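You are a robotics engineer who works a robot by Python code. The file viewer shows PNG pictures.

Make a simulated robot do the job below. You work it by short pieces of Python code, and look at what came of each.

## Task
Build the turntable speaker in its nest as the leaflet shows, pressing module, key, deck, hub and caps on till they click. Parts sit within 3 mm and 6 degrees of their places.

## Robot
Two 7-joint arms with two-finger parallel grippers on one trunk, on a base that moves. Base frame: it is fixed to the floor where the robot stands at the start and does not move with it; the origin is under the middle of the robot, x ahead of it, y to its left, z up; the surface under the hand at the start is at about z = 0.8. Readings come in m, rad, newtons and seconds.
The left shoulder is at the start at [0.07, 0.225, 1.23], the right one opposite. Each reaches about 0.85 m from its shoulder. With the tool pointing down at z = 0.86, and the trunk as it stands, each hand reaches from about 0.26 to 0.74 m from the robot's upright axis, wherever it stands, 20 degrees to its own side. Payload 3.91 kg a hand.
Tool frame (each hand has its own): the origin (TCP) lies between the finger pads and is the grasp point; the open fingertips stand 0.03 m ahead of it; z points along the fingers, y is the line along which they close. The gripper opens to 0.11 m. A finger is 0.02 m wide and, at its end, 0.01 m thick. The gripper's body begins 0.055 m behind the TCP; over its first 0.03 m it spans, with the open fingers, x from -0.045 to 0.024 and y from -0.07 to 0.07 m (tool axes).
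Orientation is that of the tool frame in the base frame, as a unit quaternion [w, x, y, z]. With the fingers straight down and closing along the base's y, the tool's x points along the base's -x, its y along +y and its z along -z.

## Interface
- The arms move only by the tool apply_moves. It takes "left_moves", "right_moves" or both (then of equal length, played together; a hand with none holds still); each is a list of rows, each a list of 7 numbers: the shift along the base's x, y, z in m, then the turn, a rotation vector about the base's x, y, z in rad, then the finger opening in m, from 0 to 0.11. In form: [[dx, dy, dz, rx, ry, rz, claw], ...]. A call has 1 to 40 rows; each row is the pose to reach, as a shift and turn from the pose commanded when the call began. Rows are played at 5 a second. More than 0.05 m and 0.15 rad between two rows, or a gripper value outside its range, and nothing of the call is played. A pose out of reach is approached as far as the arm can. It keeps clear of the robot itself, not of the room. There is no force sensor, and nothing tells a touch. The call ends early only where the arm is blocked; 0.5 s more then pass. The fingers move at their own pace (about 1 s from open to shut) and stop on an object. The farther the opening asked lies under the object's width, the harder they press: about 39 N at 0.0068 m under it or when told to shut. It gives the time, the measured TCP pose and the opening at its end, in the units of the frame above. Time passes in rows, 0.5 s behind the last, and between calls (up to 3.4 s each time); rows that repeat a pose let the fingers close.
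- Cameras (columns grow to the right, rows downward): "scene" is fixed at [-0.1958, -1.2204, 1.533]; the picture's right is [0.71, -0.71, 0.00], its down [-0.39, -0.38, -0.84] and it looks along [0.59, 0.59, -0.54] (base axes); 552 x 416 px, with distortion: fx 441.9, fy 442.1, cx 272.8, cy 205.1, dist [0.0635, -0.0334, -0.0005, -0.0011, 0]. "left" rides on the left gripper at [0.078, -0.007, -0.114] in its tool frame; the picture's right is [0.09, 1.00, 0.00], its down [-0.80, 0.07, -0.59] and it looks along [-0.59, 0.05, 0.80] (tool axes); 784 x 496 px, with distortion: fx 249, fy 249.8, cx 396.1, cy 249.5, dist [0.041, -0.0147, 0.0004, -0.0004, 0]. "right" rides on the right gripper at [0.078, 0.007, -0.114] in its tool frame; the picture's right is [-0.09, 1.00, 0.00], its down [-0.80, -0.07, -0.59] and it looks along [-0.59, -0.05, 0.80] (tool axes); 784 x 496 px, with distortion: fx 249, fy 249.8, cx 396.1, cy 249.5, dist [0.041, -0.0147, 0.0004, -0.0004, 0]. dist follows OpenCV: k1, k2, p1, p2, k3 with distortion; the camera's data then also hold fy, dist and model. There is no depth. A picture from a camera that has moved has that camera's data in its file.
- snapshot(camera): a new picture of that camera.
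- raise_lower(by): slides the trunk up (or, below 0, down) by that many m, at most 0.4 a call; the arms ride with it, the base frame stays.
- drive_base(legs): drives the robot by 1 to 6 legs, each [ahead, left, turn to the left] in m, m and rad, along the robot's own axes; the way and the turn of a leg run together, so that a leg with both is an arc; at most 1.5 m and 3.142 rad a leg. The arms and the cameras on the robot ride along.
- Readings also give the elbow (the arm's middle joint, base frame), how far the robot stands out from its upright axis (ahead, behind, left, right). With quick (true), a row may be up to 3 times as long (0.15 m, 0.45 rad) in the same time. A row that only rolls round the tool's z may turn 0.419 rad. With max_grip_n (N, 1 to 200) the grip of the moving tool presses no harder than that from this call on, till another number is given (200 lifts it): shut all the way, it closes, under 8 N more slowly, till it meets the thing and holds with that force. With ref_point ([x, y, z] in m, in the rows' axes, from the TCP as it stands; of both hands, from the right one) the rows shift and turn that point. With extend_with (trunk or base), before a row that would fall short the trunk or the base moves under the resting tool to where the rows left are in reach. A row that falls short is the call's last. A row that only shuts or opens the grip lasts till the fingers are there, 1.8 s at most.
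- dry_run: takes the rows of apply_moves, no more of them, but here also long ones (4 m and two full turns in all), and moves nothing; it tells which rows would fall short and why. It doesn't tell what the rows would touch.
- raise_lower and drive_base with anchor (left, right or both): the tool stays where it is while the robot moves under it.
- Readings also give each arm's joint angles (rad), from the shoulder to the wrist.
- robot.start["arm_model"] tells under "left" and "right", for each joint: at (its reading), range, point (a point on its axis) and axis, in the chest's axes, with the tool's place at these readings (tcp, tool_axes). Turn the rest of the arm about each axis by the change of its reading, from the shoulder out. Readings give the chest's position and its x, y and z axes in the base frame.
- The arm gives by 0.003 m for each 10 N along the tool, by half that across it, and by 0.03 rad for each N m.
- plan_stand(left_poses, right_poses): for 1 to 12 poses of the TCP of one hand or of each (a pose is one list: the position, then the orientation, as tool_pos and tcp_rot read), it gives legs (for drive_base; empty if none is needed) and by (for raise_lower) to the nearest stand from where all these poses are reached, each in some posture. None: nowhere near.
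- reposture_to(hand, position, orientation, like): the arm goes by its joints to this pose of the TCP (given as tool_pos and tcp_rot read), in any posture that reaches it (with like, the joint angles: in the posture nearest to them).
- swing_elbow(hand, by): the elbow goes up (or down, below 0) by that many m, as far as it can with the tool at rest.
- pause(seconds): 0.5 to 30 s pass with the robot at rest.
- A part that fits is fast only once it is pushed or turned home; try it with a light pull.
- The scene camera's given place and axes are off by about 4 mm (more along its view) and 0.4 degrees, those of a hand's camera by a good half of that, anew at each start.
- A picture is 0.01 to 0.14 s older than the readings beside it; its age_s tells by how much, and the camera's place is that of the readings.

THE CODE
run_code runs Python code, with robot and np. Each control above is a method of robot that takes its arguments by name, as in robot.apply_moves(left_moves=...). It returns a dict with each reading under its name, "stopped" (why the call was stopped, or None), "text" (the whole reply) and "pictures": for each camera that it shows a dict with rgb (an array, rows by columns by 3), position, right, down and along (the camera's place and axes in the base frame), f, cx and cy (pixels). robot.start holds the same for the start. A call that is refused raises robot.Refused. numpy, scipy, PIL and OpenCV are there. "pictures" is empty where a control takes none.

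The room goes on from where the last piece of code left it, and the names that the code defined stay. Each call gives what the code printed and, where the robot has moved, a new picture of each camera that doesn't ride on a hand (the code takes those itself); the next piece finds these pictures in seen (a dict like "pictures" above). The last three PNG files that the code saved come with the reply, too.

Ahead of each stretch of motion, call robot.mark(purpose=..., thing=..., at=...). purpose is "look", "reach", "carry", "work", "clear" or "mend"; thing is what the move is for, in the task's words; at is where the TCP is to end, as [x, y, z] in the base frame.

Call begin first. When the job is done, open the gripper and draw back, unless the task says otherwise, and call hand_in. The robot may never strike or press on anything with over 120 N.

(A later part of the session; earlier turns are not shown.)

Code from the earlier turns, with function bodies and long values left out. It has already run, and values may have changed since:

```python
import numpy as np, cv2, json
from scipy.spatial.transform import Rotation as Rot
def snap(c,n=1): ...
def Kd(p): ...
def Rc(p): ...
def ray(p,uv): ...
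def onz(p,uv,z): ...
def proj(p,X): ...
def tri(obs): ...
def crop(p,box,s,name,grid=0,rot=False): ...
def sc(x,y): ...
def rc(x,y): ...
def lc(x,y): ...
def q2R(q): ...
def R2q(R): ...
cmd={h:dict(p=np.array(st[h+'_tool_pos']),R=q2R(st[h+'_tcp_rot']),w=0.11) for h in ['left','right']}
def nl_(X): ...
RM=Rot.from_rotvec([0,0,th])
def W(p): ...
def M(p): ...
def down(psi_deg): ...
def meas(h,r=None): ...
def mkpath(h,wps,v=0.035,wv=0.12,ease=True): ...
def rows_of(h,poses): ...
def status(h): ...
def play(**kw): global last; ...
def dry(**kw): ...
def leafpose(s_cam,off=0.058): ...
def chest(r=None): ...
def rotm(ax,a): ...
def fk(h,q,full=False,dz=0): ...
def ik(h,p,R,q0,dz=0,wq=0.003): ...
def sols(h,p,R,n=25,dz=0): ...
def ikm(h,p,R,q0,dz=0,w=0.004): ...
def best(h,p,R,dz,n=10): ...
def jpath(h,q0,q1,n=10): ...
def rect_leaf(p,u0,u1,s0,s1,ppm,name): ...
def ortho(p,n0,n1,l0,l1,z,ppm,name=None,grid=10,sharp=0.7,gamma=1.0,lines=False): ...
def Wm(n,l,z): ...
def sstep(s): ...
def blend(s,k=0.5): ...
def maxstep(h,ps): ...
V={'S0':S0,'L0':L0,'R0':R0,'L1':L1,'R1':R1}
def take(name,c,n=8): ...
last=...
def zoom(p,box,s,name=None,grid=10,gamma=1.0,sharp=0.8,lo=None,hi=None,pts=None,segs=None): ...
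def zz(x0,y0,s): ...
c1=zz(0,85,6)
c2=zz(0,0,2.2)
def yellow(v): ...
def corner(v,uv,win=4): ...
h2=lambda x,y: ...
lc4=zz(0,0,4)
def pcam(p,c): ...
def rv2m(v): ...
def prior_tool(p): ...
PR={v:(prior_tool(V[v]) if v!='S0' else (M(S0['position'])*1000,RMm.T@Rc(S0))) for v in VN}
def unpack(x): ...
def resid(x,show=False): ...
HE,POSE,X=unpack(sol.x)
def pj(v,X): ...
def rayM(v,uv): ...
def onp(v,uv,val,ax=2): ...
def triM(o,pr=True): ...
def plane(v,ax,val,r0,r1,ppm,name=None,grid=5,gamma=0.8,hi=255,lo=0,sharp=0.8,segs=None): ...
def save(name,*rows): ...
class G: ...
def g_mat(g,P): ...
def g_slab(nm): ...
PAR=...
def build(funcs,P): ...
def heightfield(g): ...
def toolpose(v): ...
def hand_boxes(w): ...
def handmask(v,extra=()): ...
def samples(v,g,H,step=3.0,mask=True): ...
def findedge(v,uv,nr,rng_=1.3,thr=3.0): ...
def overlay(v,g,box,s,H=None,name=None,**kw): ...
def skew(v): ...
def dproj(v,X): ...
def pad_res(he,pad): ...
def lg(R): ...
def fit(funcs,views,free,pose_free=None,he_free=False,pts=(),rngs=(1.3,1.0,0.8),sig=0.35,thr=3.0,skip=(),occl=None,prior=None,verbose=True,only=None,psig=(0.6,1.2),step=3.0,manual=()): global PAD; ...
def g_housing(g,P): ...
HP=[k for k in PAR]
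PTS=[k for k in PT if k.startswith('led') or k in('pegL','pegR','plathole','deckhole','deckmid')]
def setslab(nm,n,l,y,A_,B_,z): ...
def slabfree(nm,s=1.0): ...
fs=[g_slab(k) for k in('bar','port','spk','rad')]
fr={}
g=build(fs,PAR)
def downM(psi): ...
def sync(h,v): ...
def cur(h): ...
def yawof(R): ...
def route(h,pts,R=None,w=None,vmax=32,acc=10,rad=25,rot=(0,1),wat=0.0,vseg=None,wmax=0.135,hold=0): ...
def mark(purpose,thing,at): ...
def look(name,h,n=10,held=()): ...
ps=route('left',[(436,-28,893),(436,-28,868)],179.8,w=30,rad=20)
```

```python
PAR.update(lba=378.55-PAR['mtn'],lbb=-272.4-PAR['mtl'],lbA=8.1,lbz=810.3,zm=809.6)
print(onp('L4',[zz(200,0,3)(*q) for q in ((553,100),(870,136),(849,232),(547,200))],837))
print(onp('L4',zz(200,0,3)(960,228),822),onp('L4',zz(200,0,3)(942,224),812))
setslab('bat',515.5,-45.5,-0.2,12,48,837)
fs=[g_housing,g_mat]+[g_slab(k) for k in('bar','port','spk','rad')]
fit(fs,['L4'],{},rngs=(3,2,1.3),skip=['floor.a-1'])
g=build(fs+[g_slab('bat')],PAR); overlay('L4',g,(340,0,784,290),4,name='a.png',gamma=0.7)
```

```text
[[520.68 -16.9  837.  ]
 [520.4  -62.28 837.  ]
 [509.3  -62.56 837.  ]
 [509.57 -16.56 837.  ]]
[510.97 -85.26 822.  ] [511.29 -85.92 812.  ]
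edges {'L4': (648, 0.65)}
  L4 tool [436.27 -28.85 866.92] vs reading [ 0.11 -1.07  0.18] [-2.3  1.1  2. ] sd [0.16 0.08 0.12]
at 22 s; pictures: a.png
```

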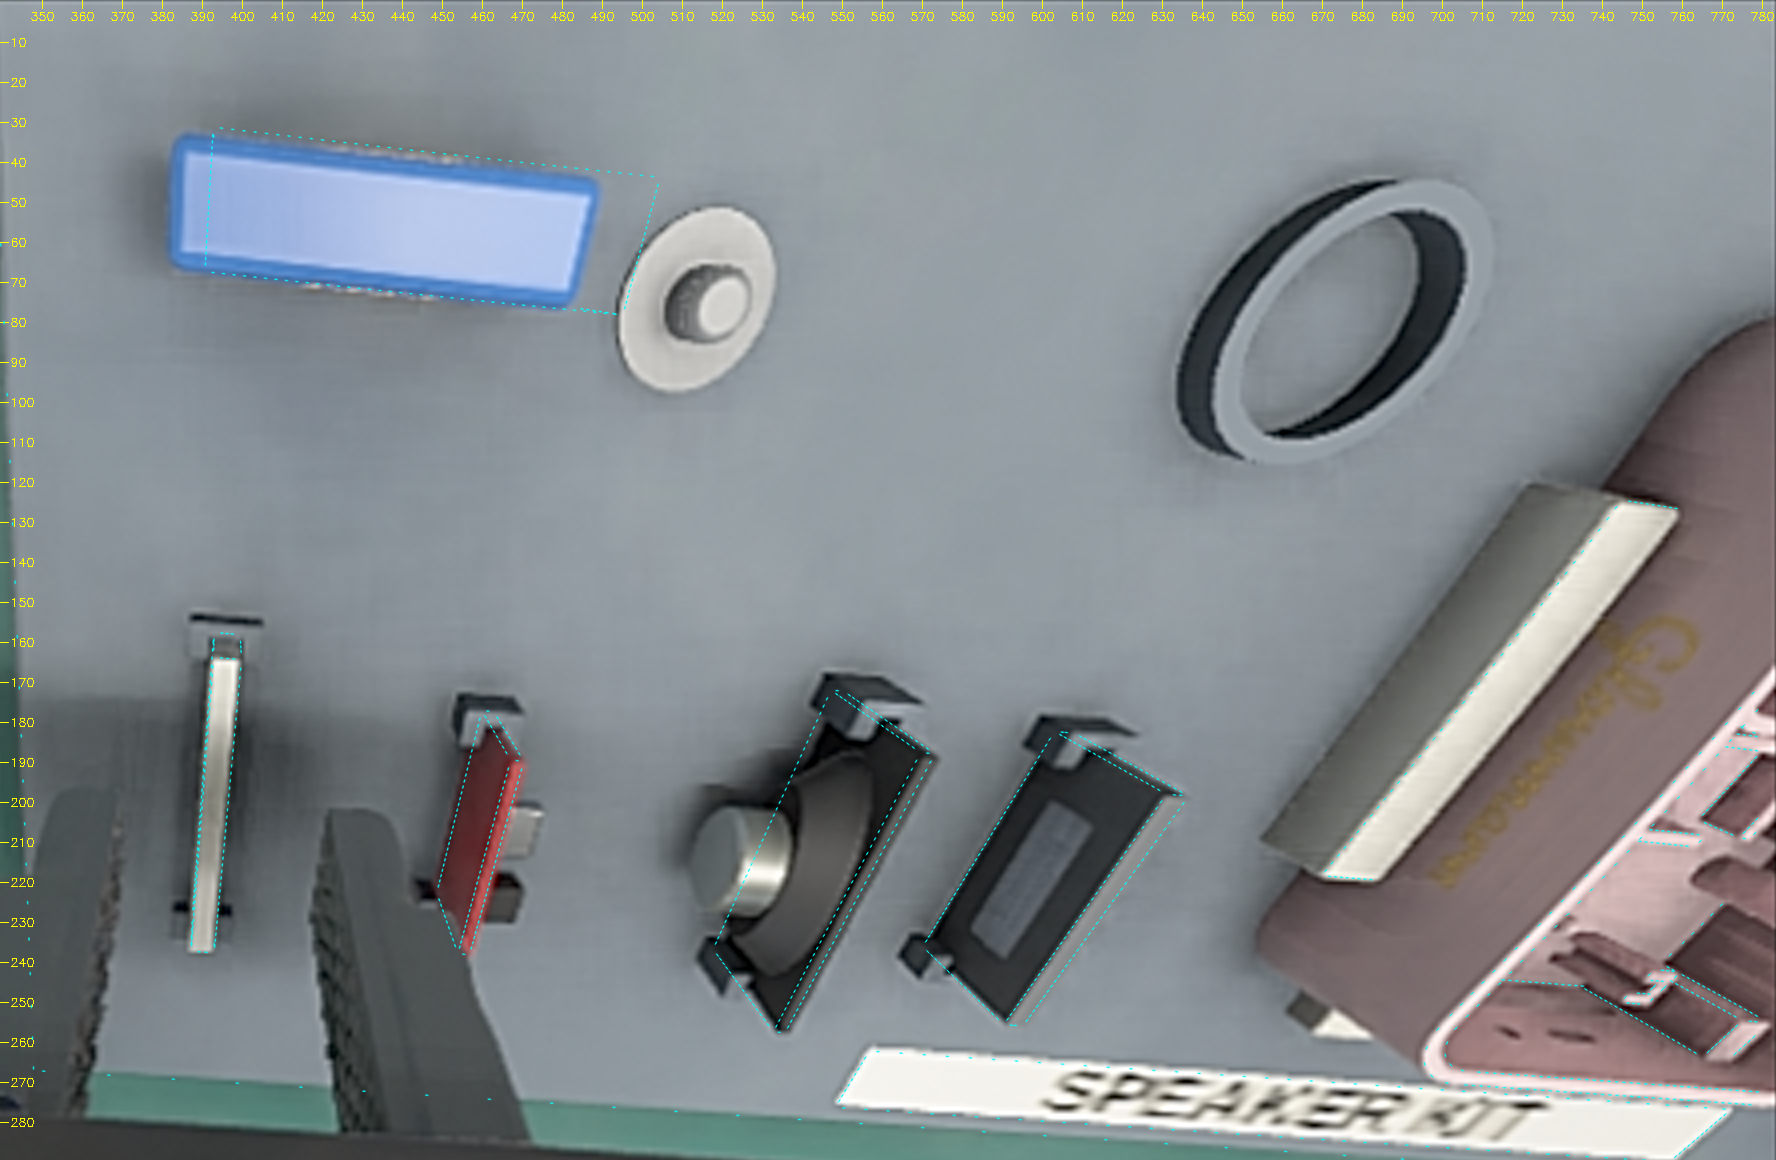

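```python
triM({'L4':zz(200,0,3)(707,167),'L0':lc4(1232,578),'L1':h2(1067,366)})
def gfit(fs,views,extra={},**kw):
    fr={k:0.5 for k in HP}; fr.update(hn=3,hl=3,mtn=3,mtl=3,zm=2,zf=2,zr=2); fr.update(extra)
    fit(fs,views,fr,pose_free=['S0']+list(views),he_free=True,pts=PTS,verbose=2,skip=SKIP+kw.pop('skip',[]),**kw)
SKIP=['floor.a-1',('L0','mat'),('R1','mat'),('R1','label')]
fr={}
for k in('bar','port','spk','rad'): fr.update(slabfree(k))
PAR.update(rad_z=834,rad_B=4.0,port_z=830,port_l=-73.1)
gfit(fs,['L0','R0','L1','R1','L2','R2','L3','R3','L4'],fr,skip=['spk_bot','port_bot','bar_bot'])
```

```text
[516.3 -42.  830. ] {'L4': [1.2, -2.1], 'L0': [0.1, -0.1], 'L1': [0.3, -0.3]}
edges {'L0': (524, 0.19), 'R0': (825, 0.2), 'L1': (737, 0.21), 'R1': (354, 0.37), 'L2': (1196, 0.21), 'R2': (893, 0.25), 'L3': (1306, 0.2), 'R3': (548, 0.28), 'L4': (589, 0.27)}
hn=469.80(0.22)  hl=-272.50(0.21)  ha=-0.24(0.05)  zf=813.73(0.16)  t=2.22(0.02)  Ai=52.87(0.05)  Bi=39.94(0.05)  tw=2.84(0.04)  ri=9.98(0.09)  zr=845.43(0.16)  ma=16.79(0.03)  mb=3.72(0.03)  mro=15.19(0.02)  mri=12.50(0.02)  mz=825.58(0.16)  wa=-9.97(0.03)  wel=7.38(0.05)  wb=19.67(0.04)  wz=820.49(0.16)  wd=8.69(0.03)  wsl=11.81(0.09)  ba=38.12(0.04)  bb=25.63(0.04)  bz=825.43(0.18)  bfl=15.76(0.11)  pa=-26.53(0.05)  pb=31.07(0.06)  pr=3.43(0.03)  pz=835.88(0.17)  ka=-44.61(0.06)  kb0=27.53(0.07)  kb1=33.49(0.08)  qa=-44.16(0.06)  qd=2.54(0.05)  qb0=15.23(0.12)  qb1=20.84(0.08)  qz=827.51(0.17)  ra=9.95(0.03)  rh=22.59(0.04)  rb=33.19(0.06)  rz=833.32(0.18)  sa=10.05(0.05)  sh=26.63(0.06)  sb=-34.60(0.08)  sz=833.51(0.27)  gl=3.58(0.05)  na=0.02(0.05)  nh=29.87(0.05)  nb0=53.59(0.07)  nb1=53.58(0.07)  nz=822.98(0.17)  mtn=529.55(0.29)  mtl=-272.87(0.25)  mta=-0.19(0.05)  mtA=163.81(0.19)  mtB=278.89(0.20)  zm=809.42(0.18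)  lba=-150.64(0.19)  lbA=8.14(0.04)  lbb=0.29(0.13)  lbB=100.24(0.12)  lbz=809.86(0.19)  ch=-0.00(0.03)  bar_n=435.67(0.32)  bar_l=-27.53(0.29)  bar_y=-0.17(0.15)  bar_A=53.86(0.13)  bar_B=4.20(0.09)  bar_z=822.37(0.19)  port_n=435.38(0.30)  port_l=-72.29(0.27)  port_y=-0.22(0.30)  port_A=36.03(0.12)  port_B=2.30(0.12)  port_z=829.99(0.20)  spk_n=435.44(0.27)  spk_l=-131.31(0.24)  spk_y=-0.15(0.15)  spk_A=52.00(0.10)  spk_B=2.07(0.09)  spk_z=837.16(0.17)  rad_n=435.12(0.25)  rad_l=-172.34(0.23)  rad_y=-0.16(0.17)  rad_A=43.85(0.10)  rad_B=3.51(0.09)  rad_z=835.18(0.17)
  L0 tool [ 436.     84.75 1162.59] vs reading [0.32 0.79 0.12] [ 0.3 -0.2 -0.8] sd [0.5  0.43 0.52]
  R0 tool [ 485.28 -376.43 1076.04] vs reading [-1.21 -0.6  -0.62] [-0.4  0.1 -0.7] sd [0.38 0.3  0.33]
  L1 tool [ 440.26 -302.39 1162.37] vs reading [-0.22  0.83  0.32] [-0.   0.3  0.3] sd [0.46 0.39 0.38]
  R1 tool [ 372.85 -761.98 1075.74] vs reading [ 0.09 -0.3  -0.19] [-0.8  0.1 -0.6] sd [0.5  0.44 0.55]
  L2 tool [ 426.81 -270.3   950.56] vs reading [-0.25 -0.07  0.54] [ 0.3 -0.4 -0.4] sd [0.32 0.24 0.23]
  R2 tool [ 401.5  -466.2   950.54] vs reading [ 0.74  0.53 -0.96] [-0.4 -0.4  0.7] sd [0.33 0.27 0.27]
  L3 tool [ 426.3  -269.07  891.64] vs reading [-0.18 -0.07  0.38] [ 0.1  0.2 -0.1] sd [0.28 0.23 0.2 ]
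  R3 tool [ 401.22 -465.91  890.24] vs reading [ 0.62 -0.21 -0.02] [-0.5  0.1  0.1] sd [0.31 0.26 0.24]
  L4 tool [436.25 -28.82 867.19] vs reading [ 0.09 -1.05  0.46] [0.3 0.6 1.4] sd [0.37 0.31 0.25]
left [  75.39   -5.57 -109.83] [-1.  -0.8  0.9]
right [  75.64    8.94 -112.02] [-2.2  0.7  1.1]
[0.22 0.15 0.33 0.58 0.79 0.92 0.22 0.16 0.34 0.65 0.79 0.94 0.08 0.13
 0.35] [ 9.76 55.45 29.8 ]
at 22 s; pictures: none, as the robot has not moved
```

```python
sync('left','L4')
tgt=(PAR['bar_n'],PAR['bar_l'],849.5)
mark('reach','light bar',tgt); play(left=route('left',[tgt],180+PAR['bar_y'],w=14,vmax=8,acc=5))
look('L5','left'); fit(fs,['L5'],{},rngs=(3,2,1.3,1),skip=SKIP+['spk_bot','port_bot','bar_bot'])
g=build(fs,PAR); overlay('L5',g,(340,140,460,270),8,name='a.png',gamma=0.6)
```

```text
left t=22.7 M pos [ 0.4351 -0.0271  0.8493] err mm [-0.6  0.4 -0.2] rot err mrad [-1.7 -2.2 -3.7] w 0.0142 q [1.93, 0.883, -2.215, 1.944, -1.15, 0.077, -0.576] stopped: None
edges {'L5': (422, 0.35)}
  L5 tool [434.71 -27.43 848.97] vs reading [-0.5  -1.02 -0.92] [0.3 0.1 1.6] sd [0.15 0.1  0.13]
at 23 s; pictures: scene, a.png
```

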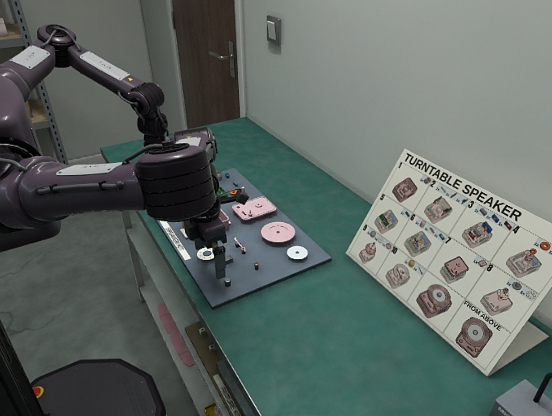

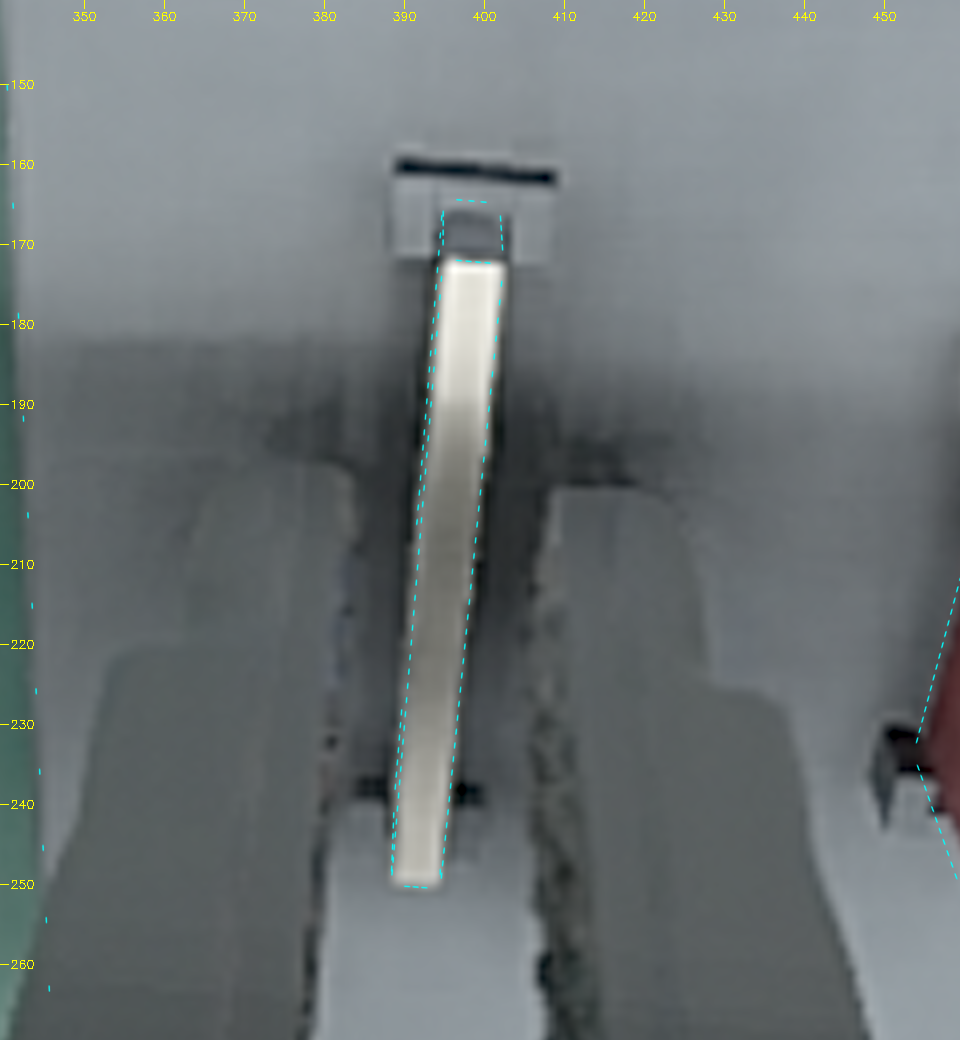

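```python
def grip(h,w,n=1,**kw):
    p,R=cmd[h]['p'],cmd[h]['R']; return play(**{h:[(p,R,w/1000)]*n},**kw)
mark('reach','light bar',cur('left')[0]); grip('left',1.8,max_grip_n=14)
look('L6','left'); fit(fs,['L6'],{},rngs=(2,1.3,1),skip=SKIP+['spk_bot','port_bot','bar'])
overlay('L6',g,(340,140,460,270),8,name='a.png',gamma=0.6)
```

```text
left t=25.3 M pos [ 0.4353 -0.0275  0.8497] err mm [-0.4  0.   0.2] rot err mrad [-2.  -0.3 -1.8] w 0.0032 q [1.929, 0.881, -2.213, 1.943, -1.154, 0.08, -0.576] stopped: None
edges {'L6': (364, 0.33)}
  L6 tool [435.17 -27.67 849.26] vs reading [-0.68 -0.21 -0.69] [-0.6 -0.3 -1.2] sd [0.17 0.1  0.14]
at 25 s; pictures: scene, a.png
```

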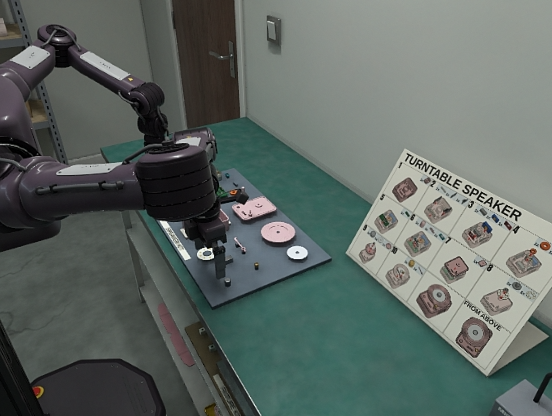

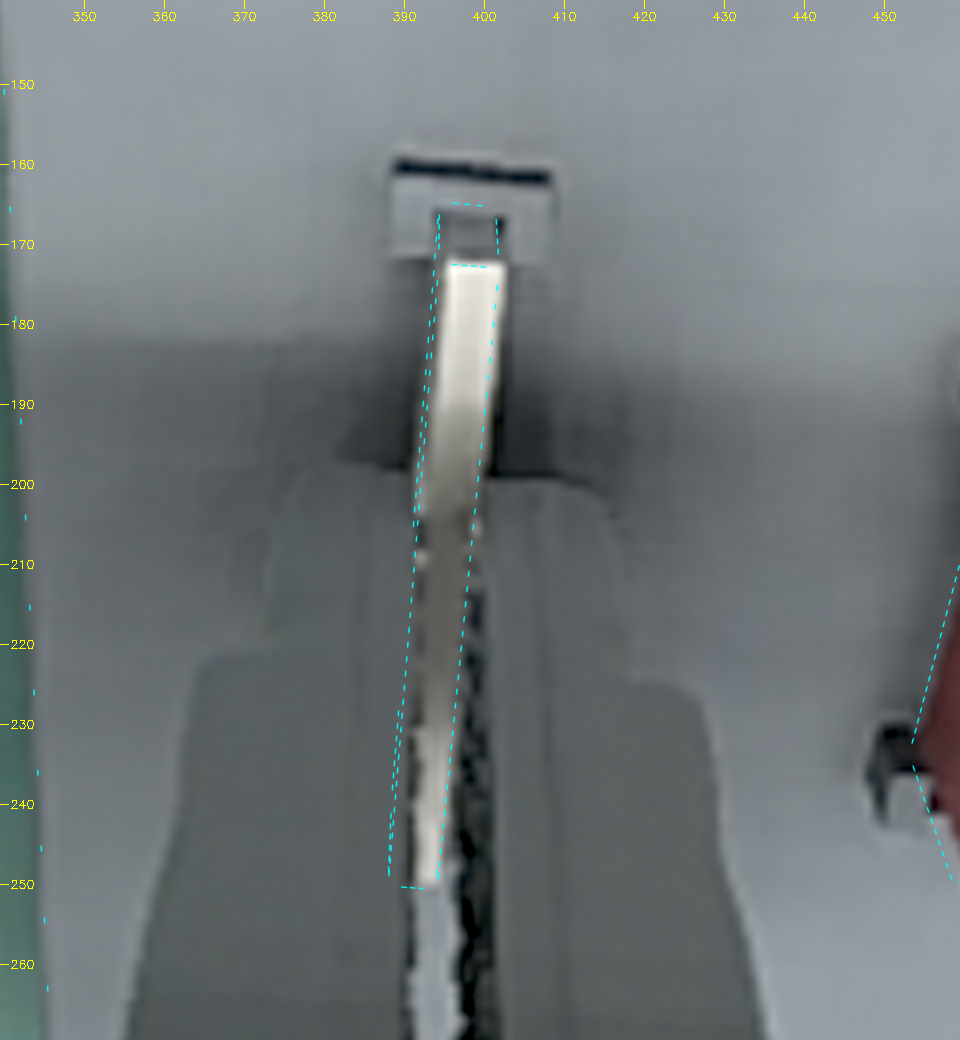

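```python
def Hf(a,b,z=0):
    c,s_=np.cos(np.radians(PAR['ha'])),np.sin(np.radians(PAR['ha'])); return np.array([PAR['hn']+c*a-s_*b,PAR['hl']+s_*a+c*b,z])
def toH(X):
    c,s_=np.cos(np.radians(PAR['ha'])),np.sin(np.radians(PAR['ha'])); X=np.array(X); d0=X[...,0]-PAR['hn']; d1=X[...,1]-PAR['hl']; return np.stack([c*d0+s_*d1,-s_*d0+c*d1,X[...,2]],-1)
sync('left','L6'); p,_=cur('left')
tgt=Hf(-50.3,-0.5,888)
ps=route('left',[(p[0],p[1],895),(tgt[0],tgt[1],895),tgt],270+PAR['ha'],rad=[20,6],rot=(0.1,0.93),vseg=[12,30,10],hold=1)
print(len(ps),maxstep('left',ps))
mark('carry','light bar',Hf(-50.3,-0.5,876)); play(left=ps)
look('L7','left',held=[(-29,29,-3,3,25,41)]); look('R7','right')
fit([g_housing,g_mat],['L7'],{},rngs=(3,2,1.3,1),skip=SKIP)
g=build([g_housing,g_mat],PAR); overlay('L7',g,(230,120,450,280),7,name='a.png',gamma=0.7); zoom(V['R7'],(0,90,260,300),5,'b.png',gamma=0.7)
```

```text
18 (np.float64(0.023049666165338916), 0.13287040728823413)
left t=29.9 M pos [ 0.4193 -0.2714  0.8908] err mm [-0.2  1.4  2.8] rot err mrad [ 5.6  0.7 -1.2] w 0.0032 q [1.871, 0.199, -1.95, 1.778, -1.203, 0.22, 1.553] stopped: None
edges {'L7': (700, 0.23)}
  L7 tool [ 419.43 -271.82  888.7 ] vs reading [ 0.29  0.   -1.56] [-1.2  0.2  0.6] sd [0.12 0.14 0.11]
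at 30 s; pictures: scene, a.png, b.png
```

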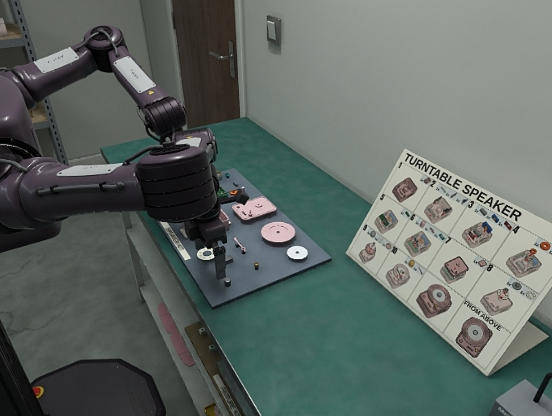

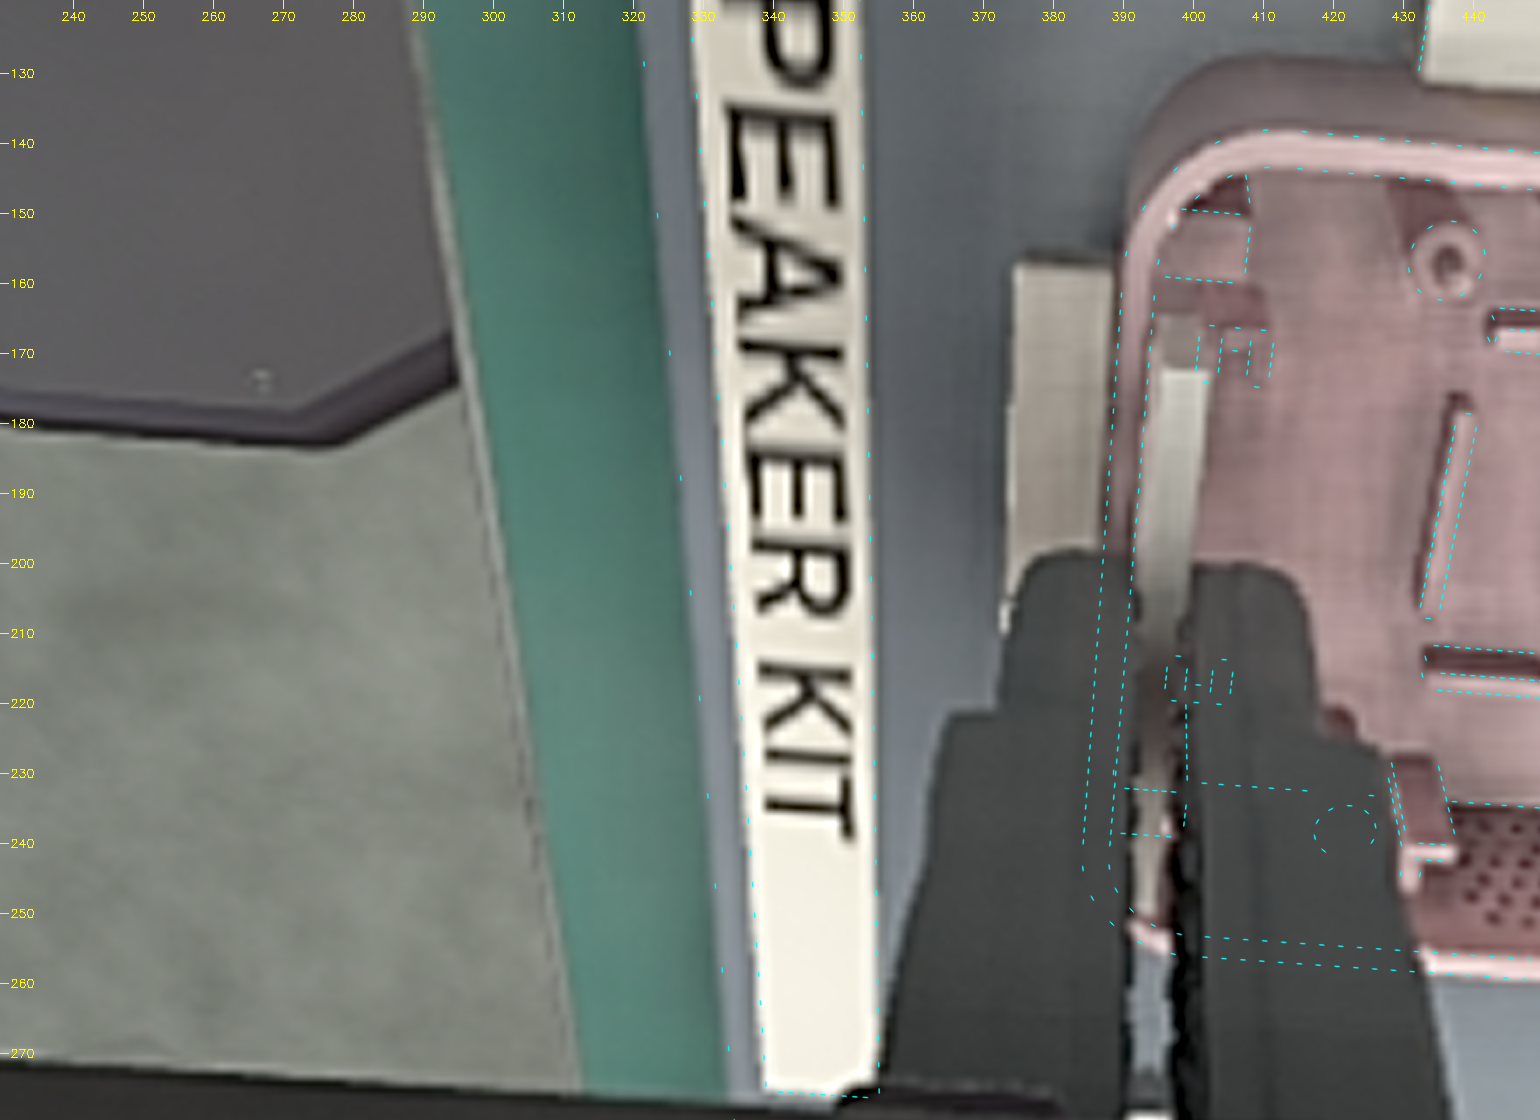

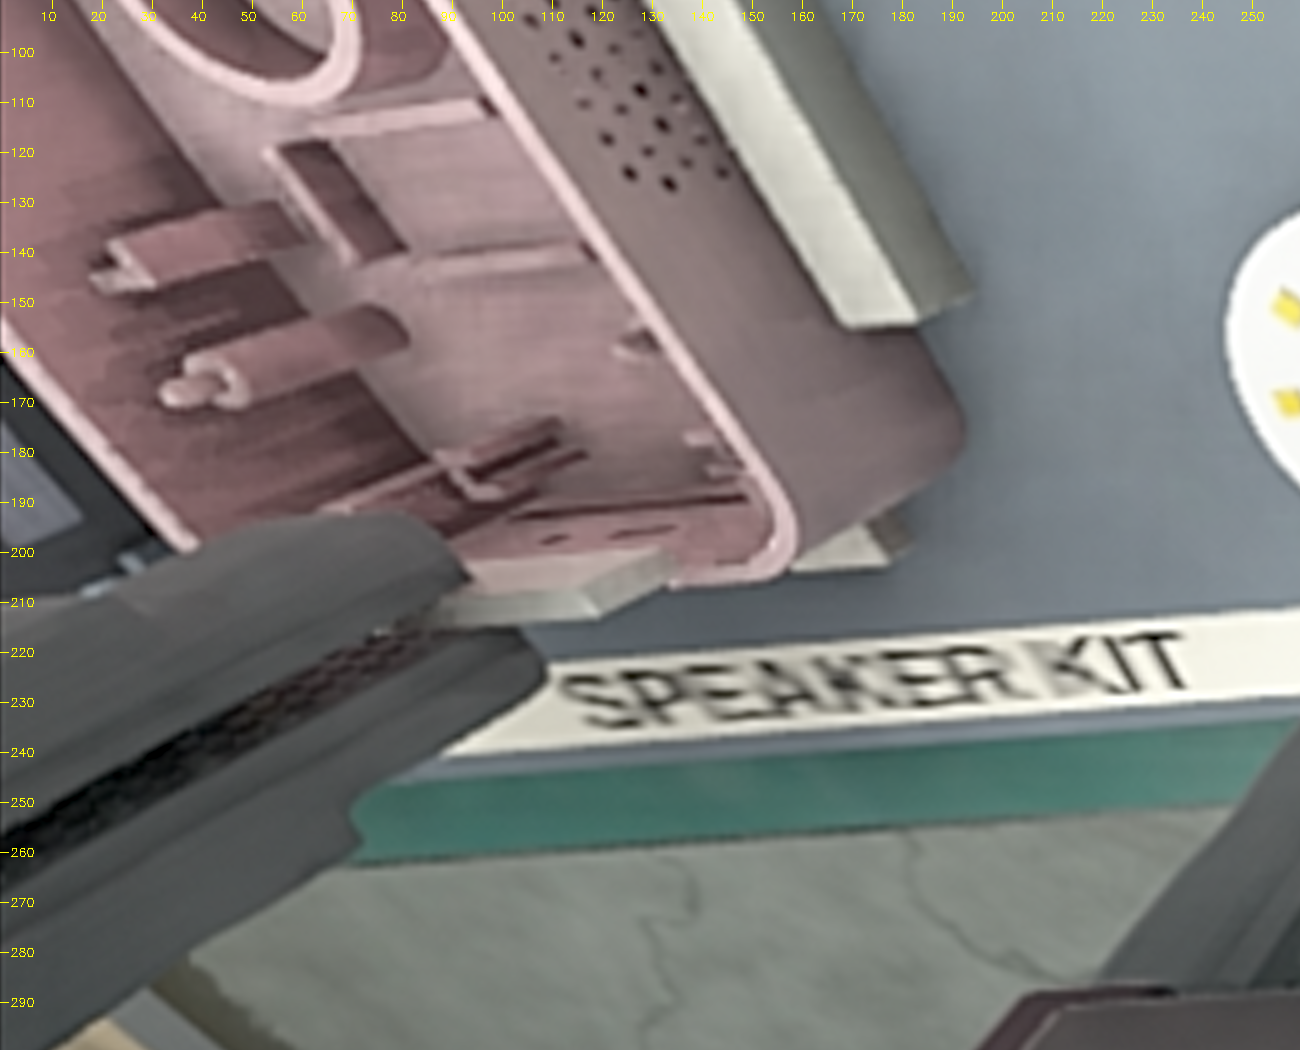

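```python
class G2(G):
    tilt=(0,0,0)
    def frame(s,n,l,deg,ta=0,tb=0,z0=0): G.frame(s,n,l,deg); s.tilt=(np.radians(ta),np.radians(tb),z0)
    def T(s,a,b,z):
        ta,tb,z0=s.tilt
        if ta or tb:
            dz=z-z0; a,dz=a*np.cos(ta)-dz*np.sin(ta),a*np.sin(ta)+dz*np.cos(ta); b,dz=b*np.cos(tb)-dz*np.sin(tb),b*np.sin(tb)+dz*np.cos(tb); z=z0+dz
        return G.T(s,a,b,z)
def build(funcs,P):
    g=G2()
    for f in funcs: f(g,P)
    g.seg=np.array(g.seg); return g
def g_slab(nm,bot='abcd'):
    def f(g,P):
        z=P[nm+'_z']; g.frame(P[nm+'_n'],P[nm+'_l'],P[nm+'_y'],P.get(nm+'_ta',0),P.get(nm+'_tb',0),z)
        g.box(nm,-P[nm+'_A']/2,P[nm+'_A']/2,-P[nm+'_B']/2,P[nm+'_B']/2,z,z-P[nm+'_H'] if nm+'_H' in P else P['zm'],bot=bot)
    return f
HS=[g_housing,g_mat]
fit(HS,['R7'],{},rngs=(2,1.3,1),skip=SKIP+['rim_o.a-1','rim_i.a-1'])
fs=HS+[g_slab(k) for k in('bar','port','spk','rad')]
GV=['L0','R0','L1','R1','L2','R2','L3','R3','L4','L5','L7']
gfit(fs,GV,fr,skip=['spk_bot','port_bot','bar_bot',('L7','bar')],rngs=(1.0,0.8))
fit(HS,['R7'],{},rngs=(1.3,1),skip=SKIP+['rim_o.a-1','rim_i.a-1'])
t,R=toolpose('L7'); print(toH(t),np.round(lg(R@downM(270+PAR['ha']).T)*1000,1))
z7=zz(230,120,7); zr7=zz(0,90,5)
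print('near top',toH(onp('L7',z7(1186,370),t[2]-26.9)),'near bottom',toH(onp('L7',z7(1180,316),t[2]-26.9-12.4)))
print('far top by R7',toH(onp('R7',[zr7(578,588),zr7(598,617)],t[2]-26.9)),'far bottom',toH(onp('R7',[zr7(657,550),zr7(678,577)],t[2]-26.9-12.4)))
```

```text
edges {'R7': (592, 0.23)}
  R7 tool [ 401.95 -465.74  889.75] vs reading [ 0.25  0.24 -0.35] [-0.2 -0.3  0.2] sd [0.2  0.12 0.11]
edges {'L0': (518, 0.19), 'R0': (824, 0.2), 'L1': (739, 0.21), 'R1': (356, 0.37), 'L2': (1192, 0.22), 'R2': (895, 0.24), 'L3': (1299, 0.2), 'R3': (544, 0.27), 'L4': (585, 0.23), 'L5': (415, 0.27), 'L7': (754, 0.24)}
hn=469.82(0.20)  hl=-272.40(0.19)  ha=-0.24(0.05)  zf=813.71(0.16)  t=2.22(0.02)  Ai=52.87(0.05)  Bi=39.96(0.04)  tw=2.81(0.03)  ri=9.95(0.08)  zr=845.45(0.16)  ma=16.79(0.03)  mb=3.71(0.02)  mro=15.19(0.02)  mri=12.51(0.02)  mz=825.60(0.16)  wa=-10.00(0.03)  wel=7.38(0.05)  wb=19.71(0.04)  wz=820.44(0.16)  wd=8.70(0.03)  wsl=11.82(0.08)  ba=38.13(0.04)  bb=25.66(0.03)  bz=825.37(0.17)  bfl=15.76(0.09)  pa=-26.54(0.05)  pb=31.02(0.05)  pr=3.41(0.03)  pz=835.95(0.16)  ka=-44.61(0.06)  kb0=27.53(0.07)  kb1=33.44(0.07)  qa=-44.18(0.06)  qd=2.53(0.05)  qb0=15.16(0.11)  qb1=20.85(0.07)  qz=827.53(0.17)  ra=9.97(0.03)  rh=22.59(0.04)  rb=33.18(0.05)  rz=833.40(0.17)  sa=10.03(0.05)  sh=26.64(0.06)  sb=-34.64(0.07)  sz=833.49(0.23)  gl=3.57(0.04)  na=-0.00(0.04)  nh=29.89(0.04)  nb0=53.61(0.07)  nb1=53.58(0.06)  nz=823.00(0.16)  mtn=529.52(0.25)  mtl=-272.76(0.23)  mta=-0.20(0.05)  mtA=163.81(0.16)  mtB=278.86(0.19)  zm=809.55(0.18)  lba=-150.64(0.16)  lbA=8.14(0.04)  lbb=0.23(0.13)  lbB=100.24(0.11)  lbz=809.83(0.18)  ch=-0.00(0.03)  bar_n=435.73(0.29)  bar_l=-27.44(0.25)  bar_y=-0.22(0.13)  bar_A=53.82(0.13)  bar_B=4.20(0.07)  bar_z=822.39(0.19)  port_n=435.41(0.26)  port_l=-72.13(0.23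)  port_y=-0.38(0.24)  port_A=36.07(0.11)  port_B=2.35(0.11)  port_z=829.96(0.18)  spk_n=435.49(0.23)  spk_l=-131.26(0.21)  spk_y=-0.13(0.13)  spk_A=51.86(0.09)  spk_B=2.14(0.07)  spk_z=837.25(0.17)  rad_n=435.20(0.22)  rad_l=-172.31(0.20)  rad_y=-0.23(0.12)  rad_A=43.70(0.08)  rad_B=3.64(0.07)  rad_z=835.28(0.17)
  L0 tool [ 435.93   84.91 1162.71] vs reading [0.24 0.95 0.24] [ 0.2 -0.1 -0.9] sd [0.49 0.41 0.5 ]
  R0 tool [ 485.28 -376.38 1076.13] vs reading [-1.21 -0.55 -0.53] [-0.3  0.1 -0.7] sd [0.37 0.29 0.32]
  L1 tool [ 440.19 -302.34 1162.63] vs reading [-0.29  0.89  0.58] [0.3 0.4 0.1] sd [0.44 0.38 0.36]
  R1 tool [ 372.81 -761.91 1075.79] vs reading [ 0.04 -0.23 -0.14] [-0.7  0.1 -0.5] sd [0.49 0.44 0.55]
  L2 tool [ 426.87 -270.18  950.84] vs reading [-0.19  0.05  0.82] [ 0.  -0.5 -0.7] sd [0.3  0.22 0.23]
  R2 tool [ 401.46 -466.11  950.6 ] vs reading [ 0.7   0.62 -0.9 ] [-0.3 -0.3  0.5] sd [0.32 0.26 0.26]
  L3 tool [ 426.37 -268.95  891.92] vs reading [-0.11  0.05  0.66] [-0.2  0.2 -0.2] sd [0.25 0.21 0.2 ]
  R3 tool [ 401.18 -465.81  890.33] vs reading [ 0.58 -0.11  0.07] [-0.5  0.1  0. ] sd [0.3  0.25 0.23]
  L4 tool [436.4  -28.73 867.54] vs reading [ 0.24 -0.96  0.81] [0.5 0.7 1.1] sd [0.33 0.27 0.24]
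  L5 tool [434.94 -27.33 849.33] vs reading [-0.26 -0.92 -0.55] [0.5 0.1 0.9] sd [0.34 0.28 0.25]
  L7 tool [ 419.37 -271.66  889.09] vs reading [ 0.22  0.16 -1.17] [-0.3  0.1  0.4] sd [0.25 0.25 0.22]
left [  75.38   -5.52 -109.58] [-0.7 -1.1  0.9]
right [  75.63    8.96 -111.97] [-2.2  0.8  1.3]
[0.2  0.14 0.29 0.52 0.67 0.86 0.21 0.15 0.34 0.64 0.78 0.91 0.08 0.12
 0.33] [ 9.76 55.44 29.89]
edges {'R7': (590, 0.24)}
  R7 tool [ 401.91 -465.63  889.85] vs reading [ 0.21  0.35 -0.25] [-0.3 -0.1  0.1] sd [0.2  0.12 0.11]
[-5.04614847e+01  5.27748625e-01  8.89090770e+02] [ 3.   0.8 -0. ]
near top [-50.25251441  28.28072561 862.19      ] near bottom [-50.6734723  28.5089677 849.79     ]
far top by R7 [[-48.0993316  -27.49075997 862.19      ]
 [-52.00138787 -27.00706908 862.19      ]] far bottom [[-48.91588822 -25.92416006 849.79      ]
 [-52.74593837 -25.92017233 849.79      ]]
at 30 s; pictures: none, as the robot has not moved
```

```python
c=Hf(-50.25,1.2,862.2); setslab('hb',c[0],c[1],90+PAR['ha'],53.9,4.1,862.2); PAR.update(hb_H=12.2,hb_ta=0,hb_tb=0)
V['L7']['held']=()
V['R7']['others']=[(*toolpose('L7'),3.2)]
fh=[g_slab('hb')]
fit(fh,['L7','R7'],dict(hb_n=1,hb_l=1,hb_y=1,hb_z=0.5,hb_ta=1,hb_tb=3,hb_H=0.4,hb_B=0.2),pose_free=[],step=1.5,thr=2)
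print(toH([PAR['hb_n'],PAR['hb_l'],PAR['hb_z']]))
g=build(fh,PAR); save('a.png',[overlay('L7',g,(375,145,420,205),16,gamma=0.8),overlay('R7',g,(80,190,145,225),16,gamma=0.9,lo=60,hi=220)])
```

```text
edges {'L7': (40, 0.31), 'R7': (41, 0.31)}
hb_n=419.60(0.07)  hb_l=-270.79(0.15)  hb_y=89.76(0.11)  hb_z=861.91(0.22)  hb_ta=0.41(0.62)  hb_tb=3.38(0.53)  hb_H=12.44(0.34)  hb_B=3.92(0.08)
[-50.22753107   1.40545738 861.90859604]
at 30 s; pictures: a.png
```

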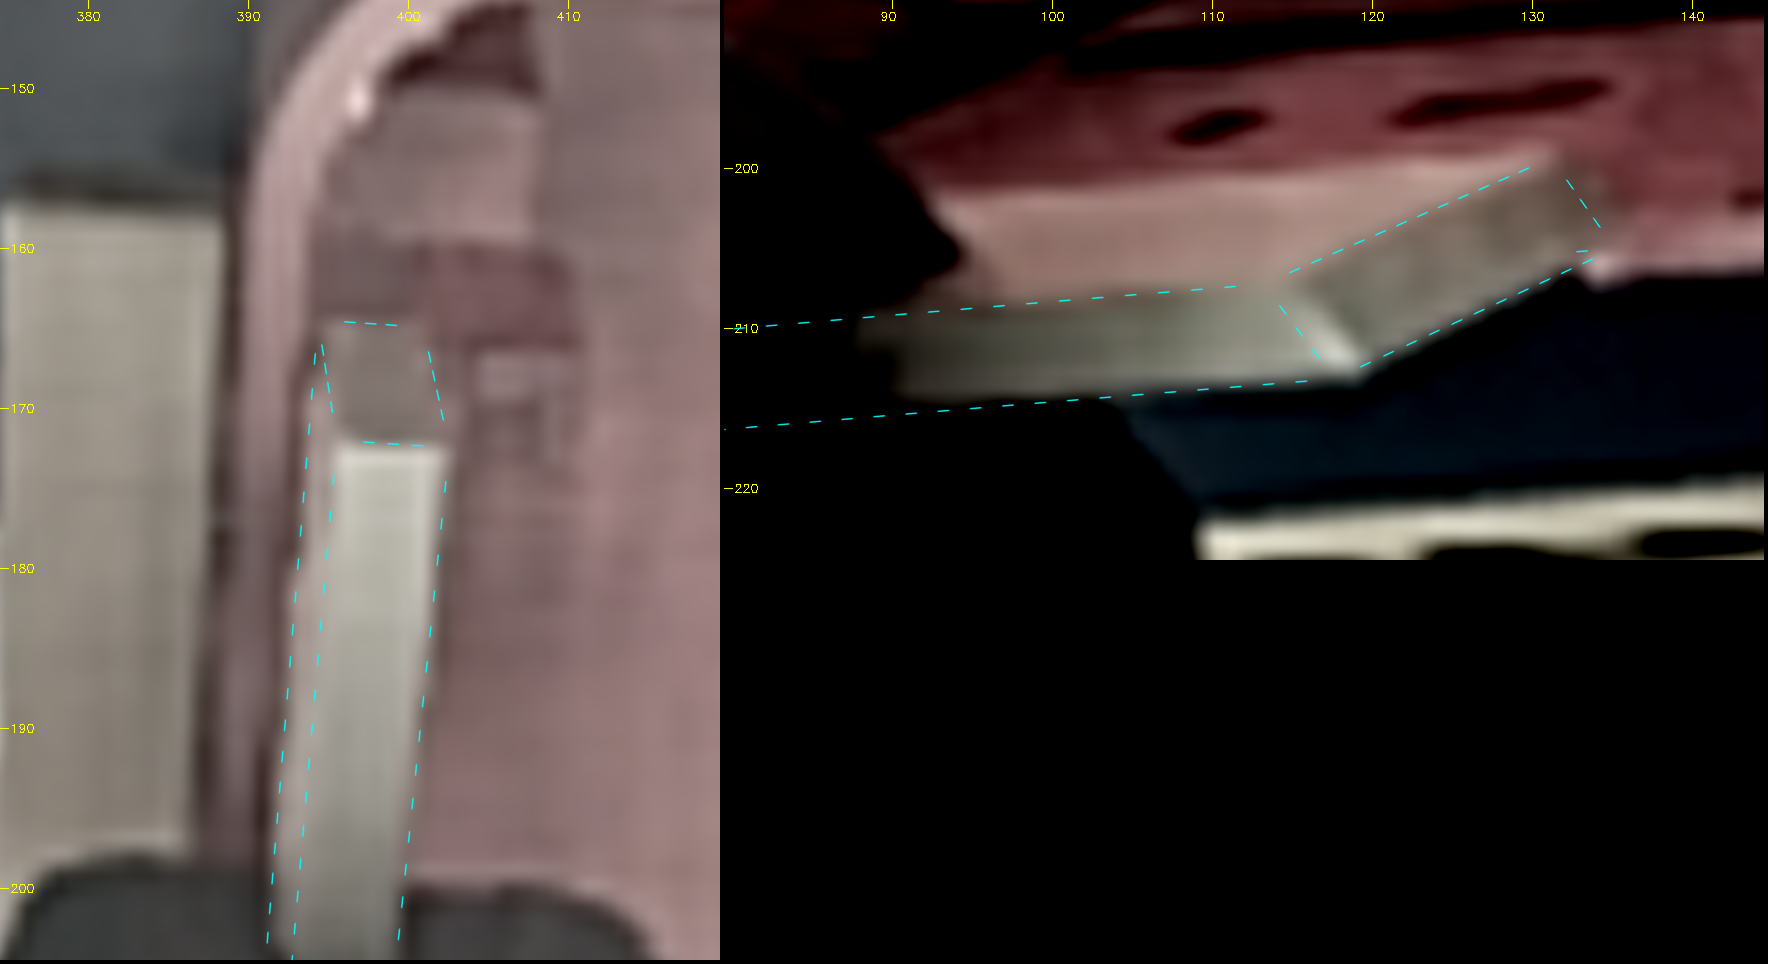

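```python
sync('left','L7'); p,_=cur('left')
tgt=p+np.array([0.4,-1.3,0]); tgt[2]=876.2
play(left=route('left',[(tgt[0],tgt[1],887.5),tgt],270+PAR['ha'],rad=1,vseg=[2,4],acc=3,hold=2))
look('L8','left',held=[(-29,29,-3,3,25,41)]); look('R8','right')
fit(HS,['L8'],{},rngs=(2,1.3,1),skip=SKIP); V['R8']['others']=[(*toolpose('L8'),3.2)]
fit(HS,['R8'],{},rngs=(2,1.3,1),skip=SKIP+['rim_o.a-1','rim_i.a-1'])
t,R=toolpose('L8'); t7,_=toolpose('L7'); print(toH(t),np.round(lg(R@downM(270+PAR['ha']).T)*1000,1))
PAR['hb_n']+=t[0]-t7[0];PAR['hb_l']+=t[1]-t7[1];PAR['hb_z']+=t[2]-t7[2]; V['L8']['held']=()
fit(fh,['L8','R8'],dict(hb_n=1,hb_l=1,hb_y=1,hb_z=0.5,hb_ta=1,hb_tb=2),pose_free=[],step=1.5,thr=2,occl=HS+fh)
print(toH([PAR['hb_n'],PAR['hb_l'],PAR['hb_z']]))
g=build(fh+HS,PAR); save('a.png',[overlay('L8',g,(375,140,420,205),14,gamma=0.8),zoom(V['L8'],(375,140,420,205),14,gamma=0.8)]); overlay('R8',g,(80,170,170,225),14,name='b.png',hi=220)
```

```text
left t=31.3 M pos [ 0.4193 -0.2733  0.878 ] err mm [-0.5 -0.3  1.8] rot err mrad [ 5.6  0.7 -1.1] w 0.0032 q [1.847, 0.187, -1.963, 1.761, -1.19, 0.201, 1.55] stopped: None
edges {'L8': (721, 0.27)}
  L8 tool [ 419.53 -273.18  877.74] vs reading [0.26 0.19 0.04] [-0.4  1.3  1.3] sd [0.13 0.13 0.11]
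edges {'R8': (546, 0.28)}
  R8 tool [ 401.8  -465.42  889.97] vs reading [ 0.28  0.4  -0.07] [-0.7  1.2 -0.8] sd [0.21 0.13 0.11]
[-50.29294152  -0.98538872 877.74357638] [3.7 2.1 1.8]
edges {'L8': (43, 0.31), 'R8': (40, 0.28)}
hb_n=419.65(0.06)  hb_l=-272.36(0.12)  hb_y=89.67(0.12)  hb_z=850.24(0.17)  hb_ta=1.26(0.55)  hb_tb=2.99(0.52)
[-5.01738953e+01 -1.64800759e-01  8.50238304e+02]
at 31 s; pictures: scene, a.png, b.png
```

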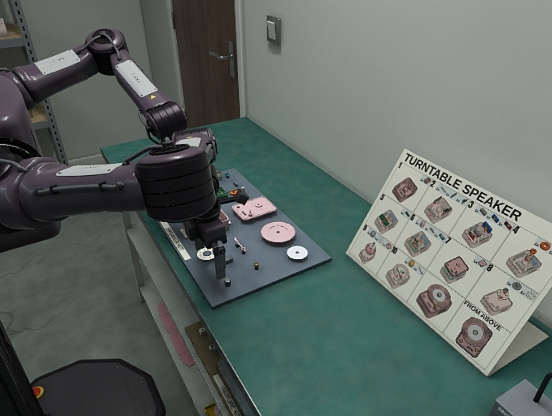

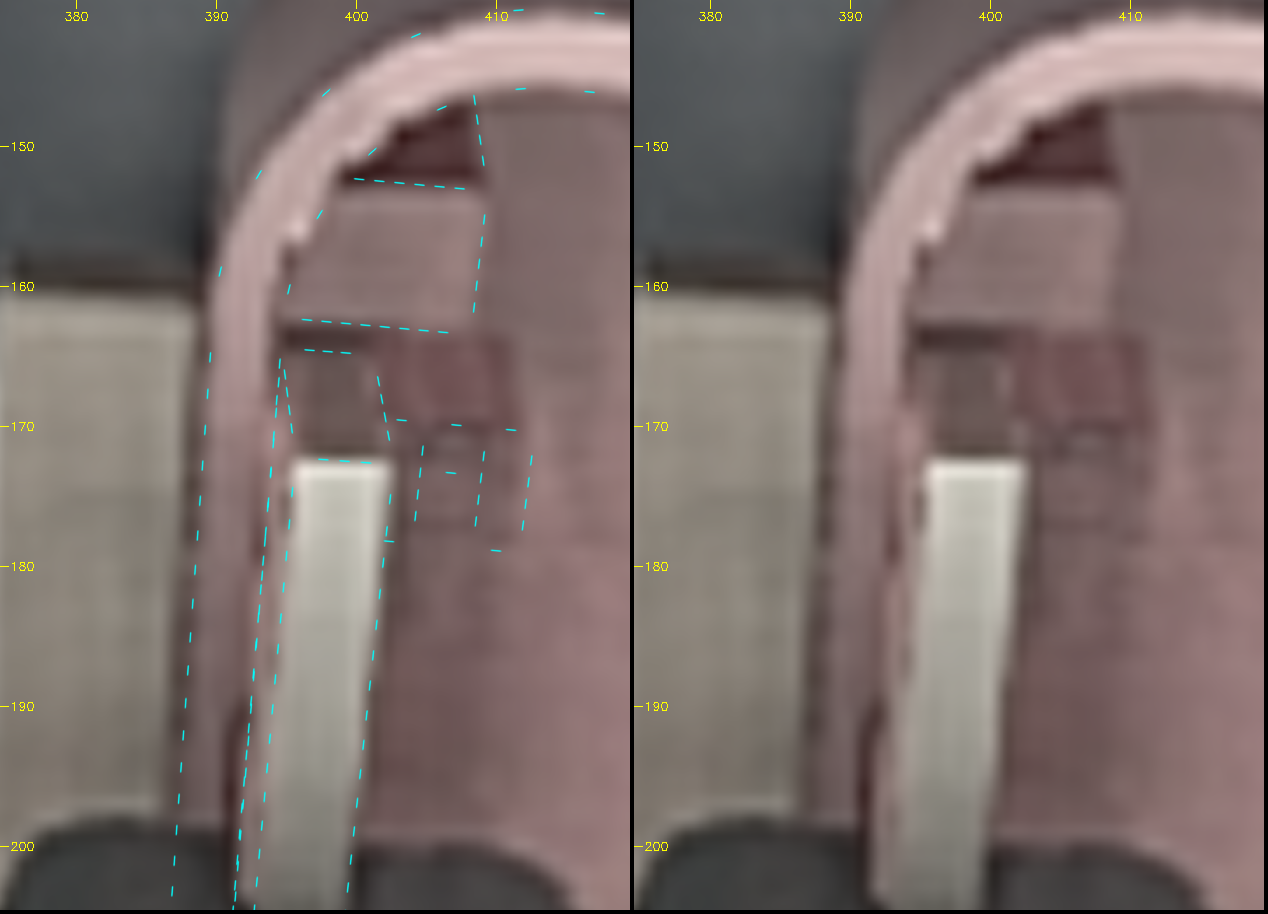

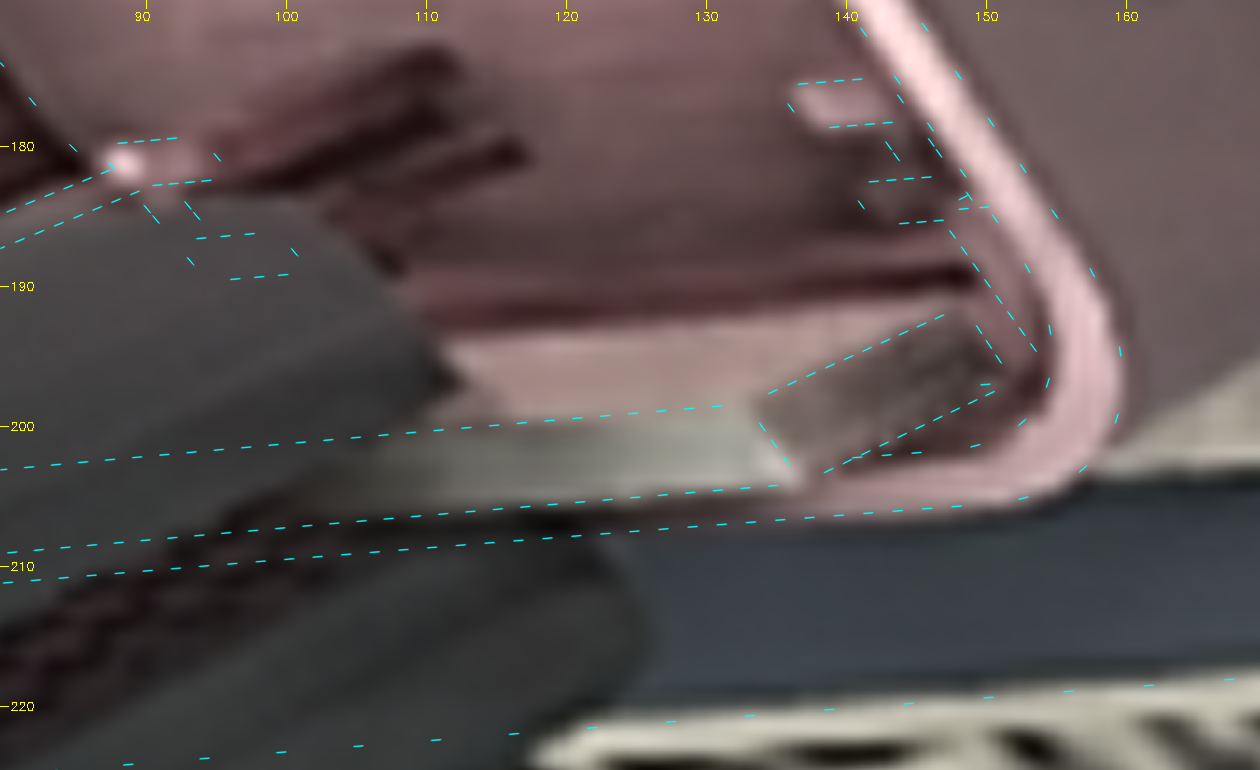

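```python
look('L9','left',held=[(-29,29,-3,3,25,41)]); print(M(V['L9']['position']),M(V['L8']['position']),V['L9']['age_s'],V['L8']['age_s'])
fit(HS,['L9'],{},rngs=(2,1.3,1),skip=SKIP)
t,R=toolpose('L9'); print(toH(t),np.round(lg(R@downM(270+PAR['ha']).T)*1000,1))
```

```text
[ 0.41332513 -0.1961147   0.9919    ] [ 0.41332513 -0.1961147   0.9919    ] 0.04 0.04
edges {'L9': (720, 0.27)}
  L9 tool [ 419.53 -273.18  877.74] vs reading [0.27 0.18 0.04] [-0.4  1.3  1.3] sd [0.13 0.13 0.11]
[-50.29179977  -0.98735617 877.74153582] [3.7 2.1 1.8]
at 31 s; pictures: none, as the robot has not moved
```

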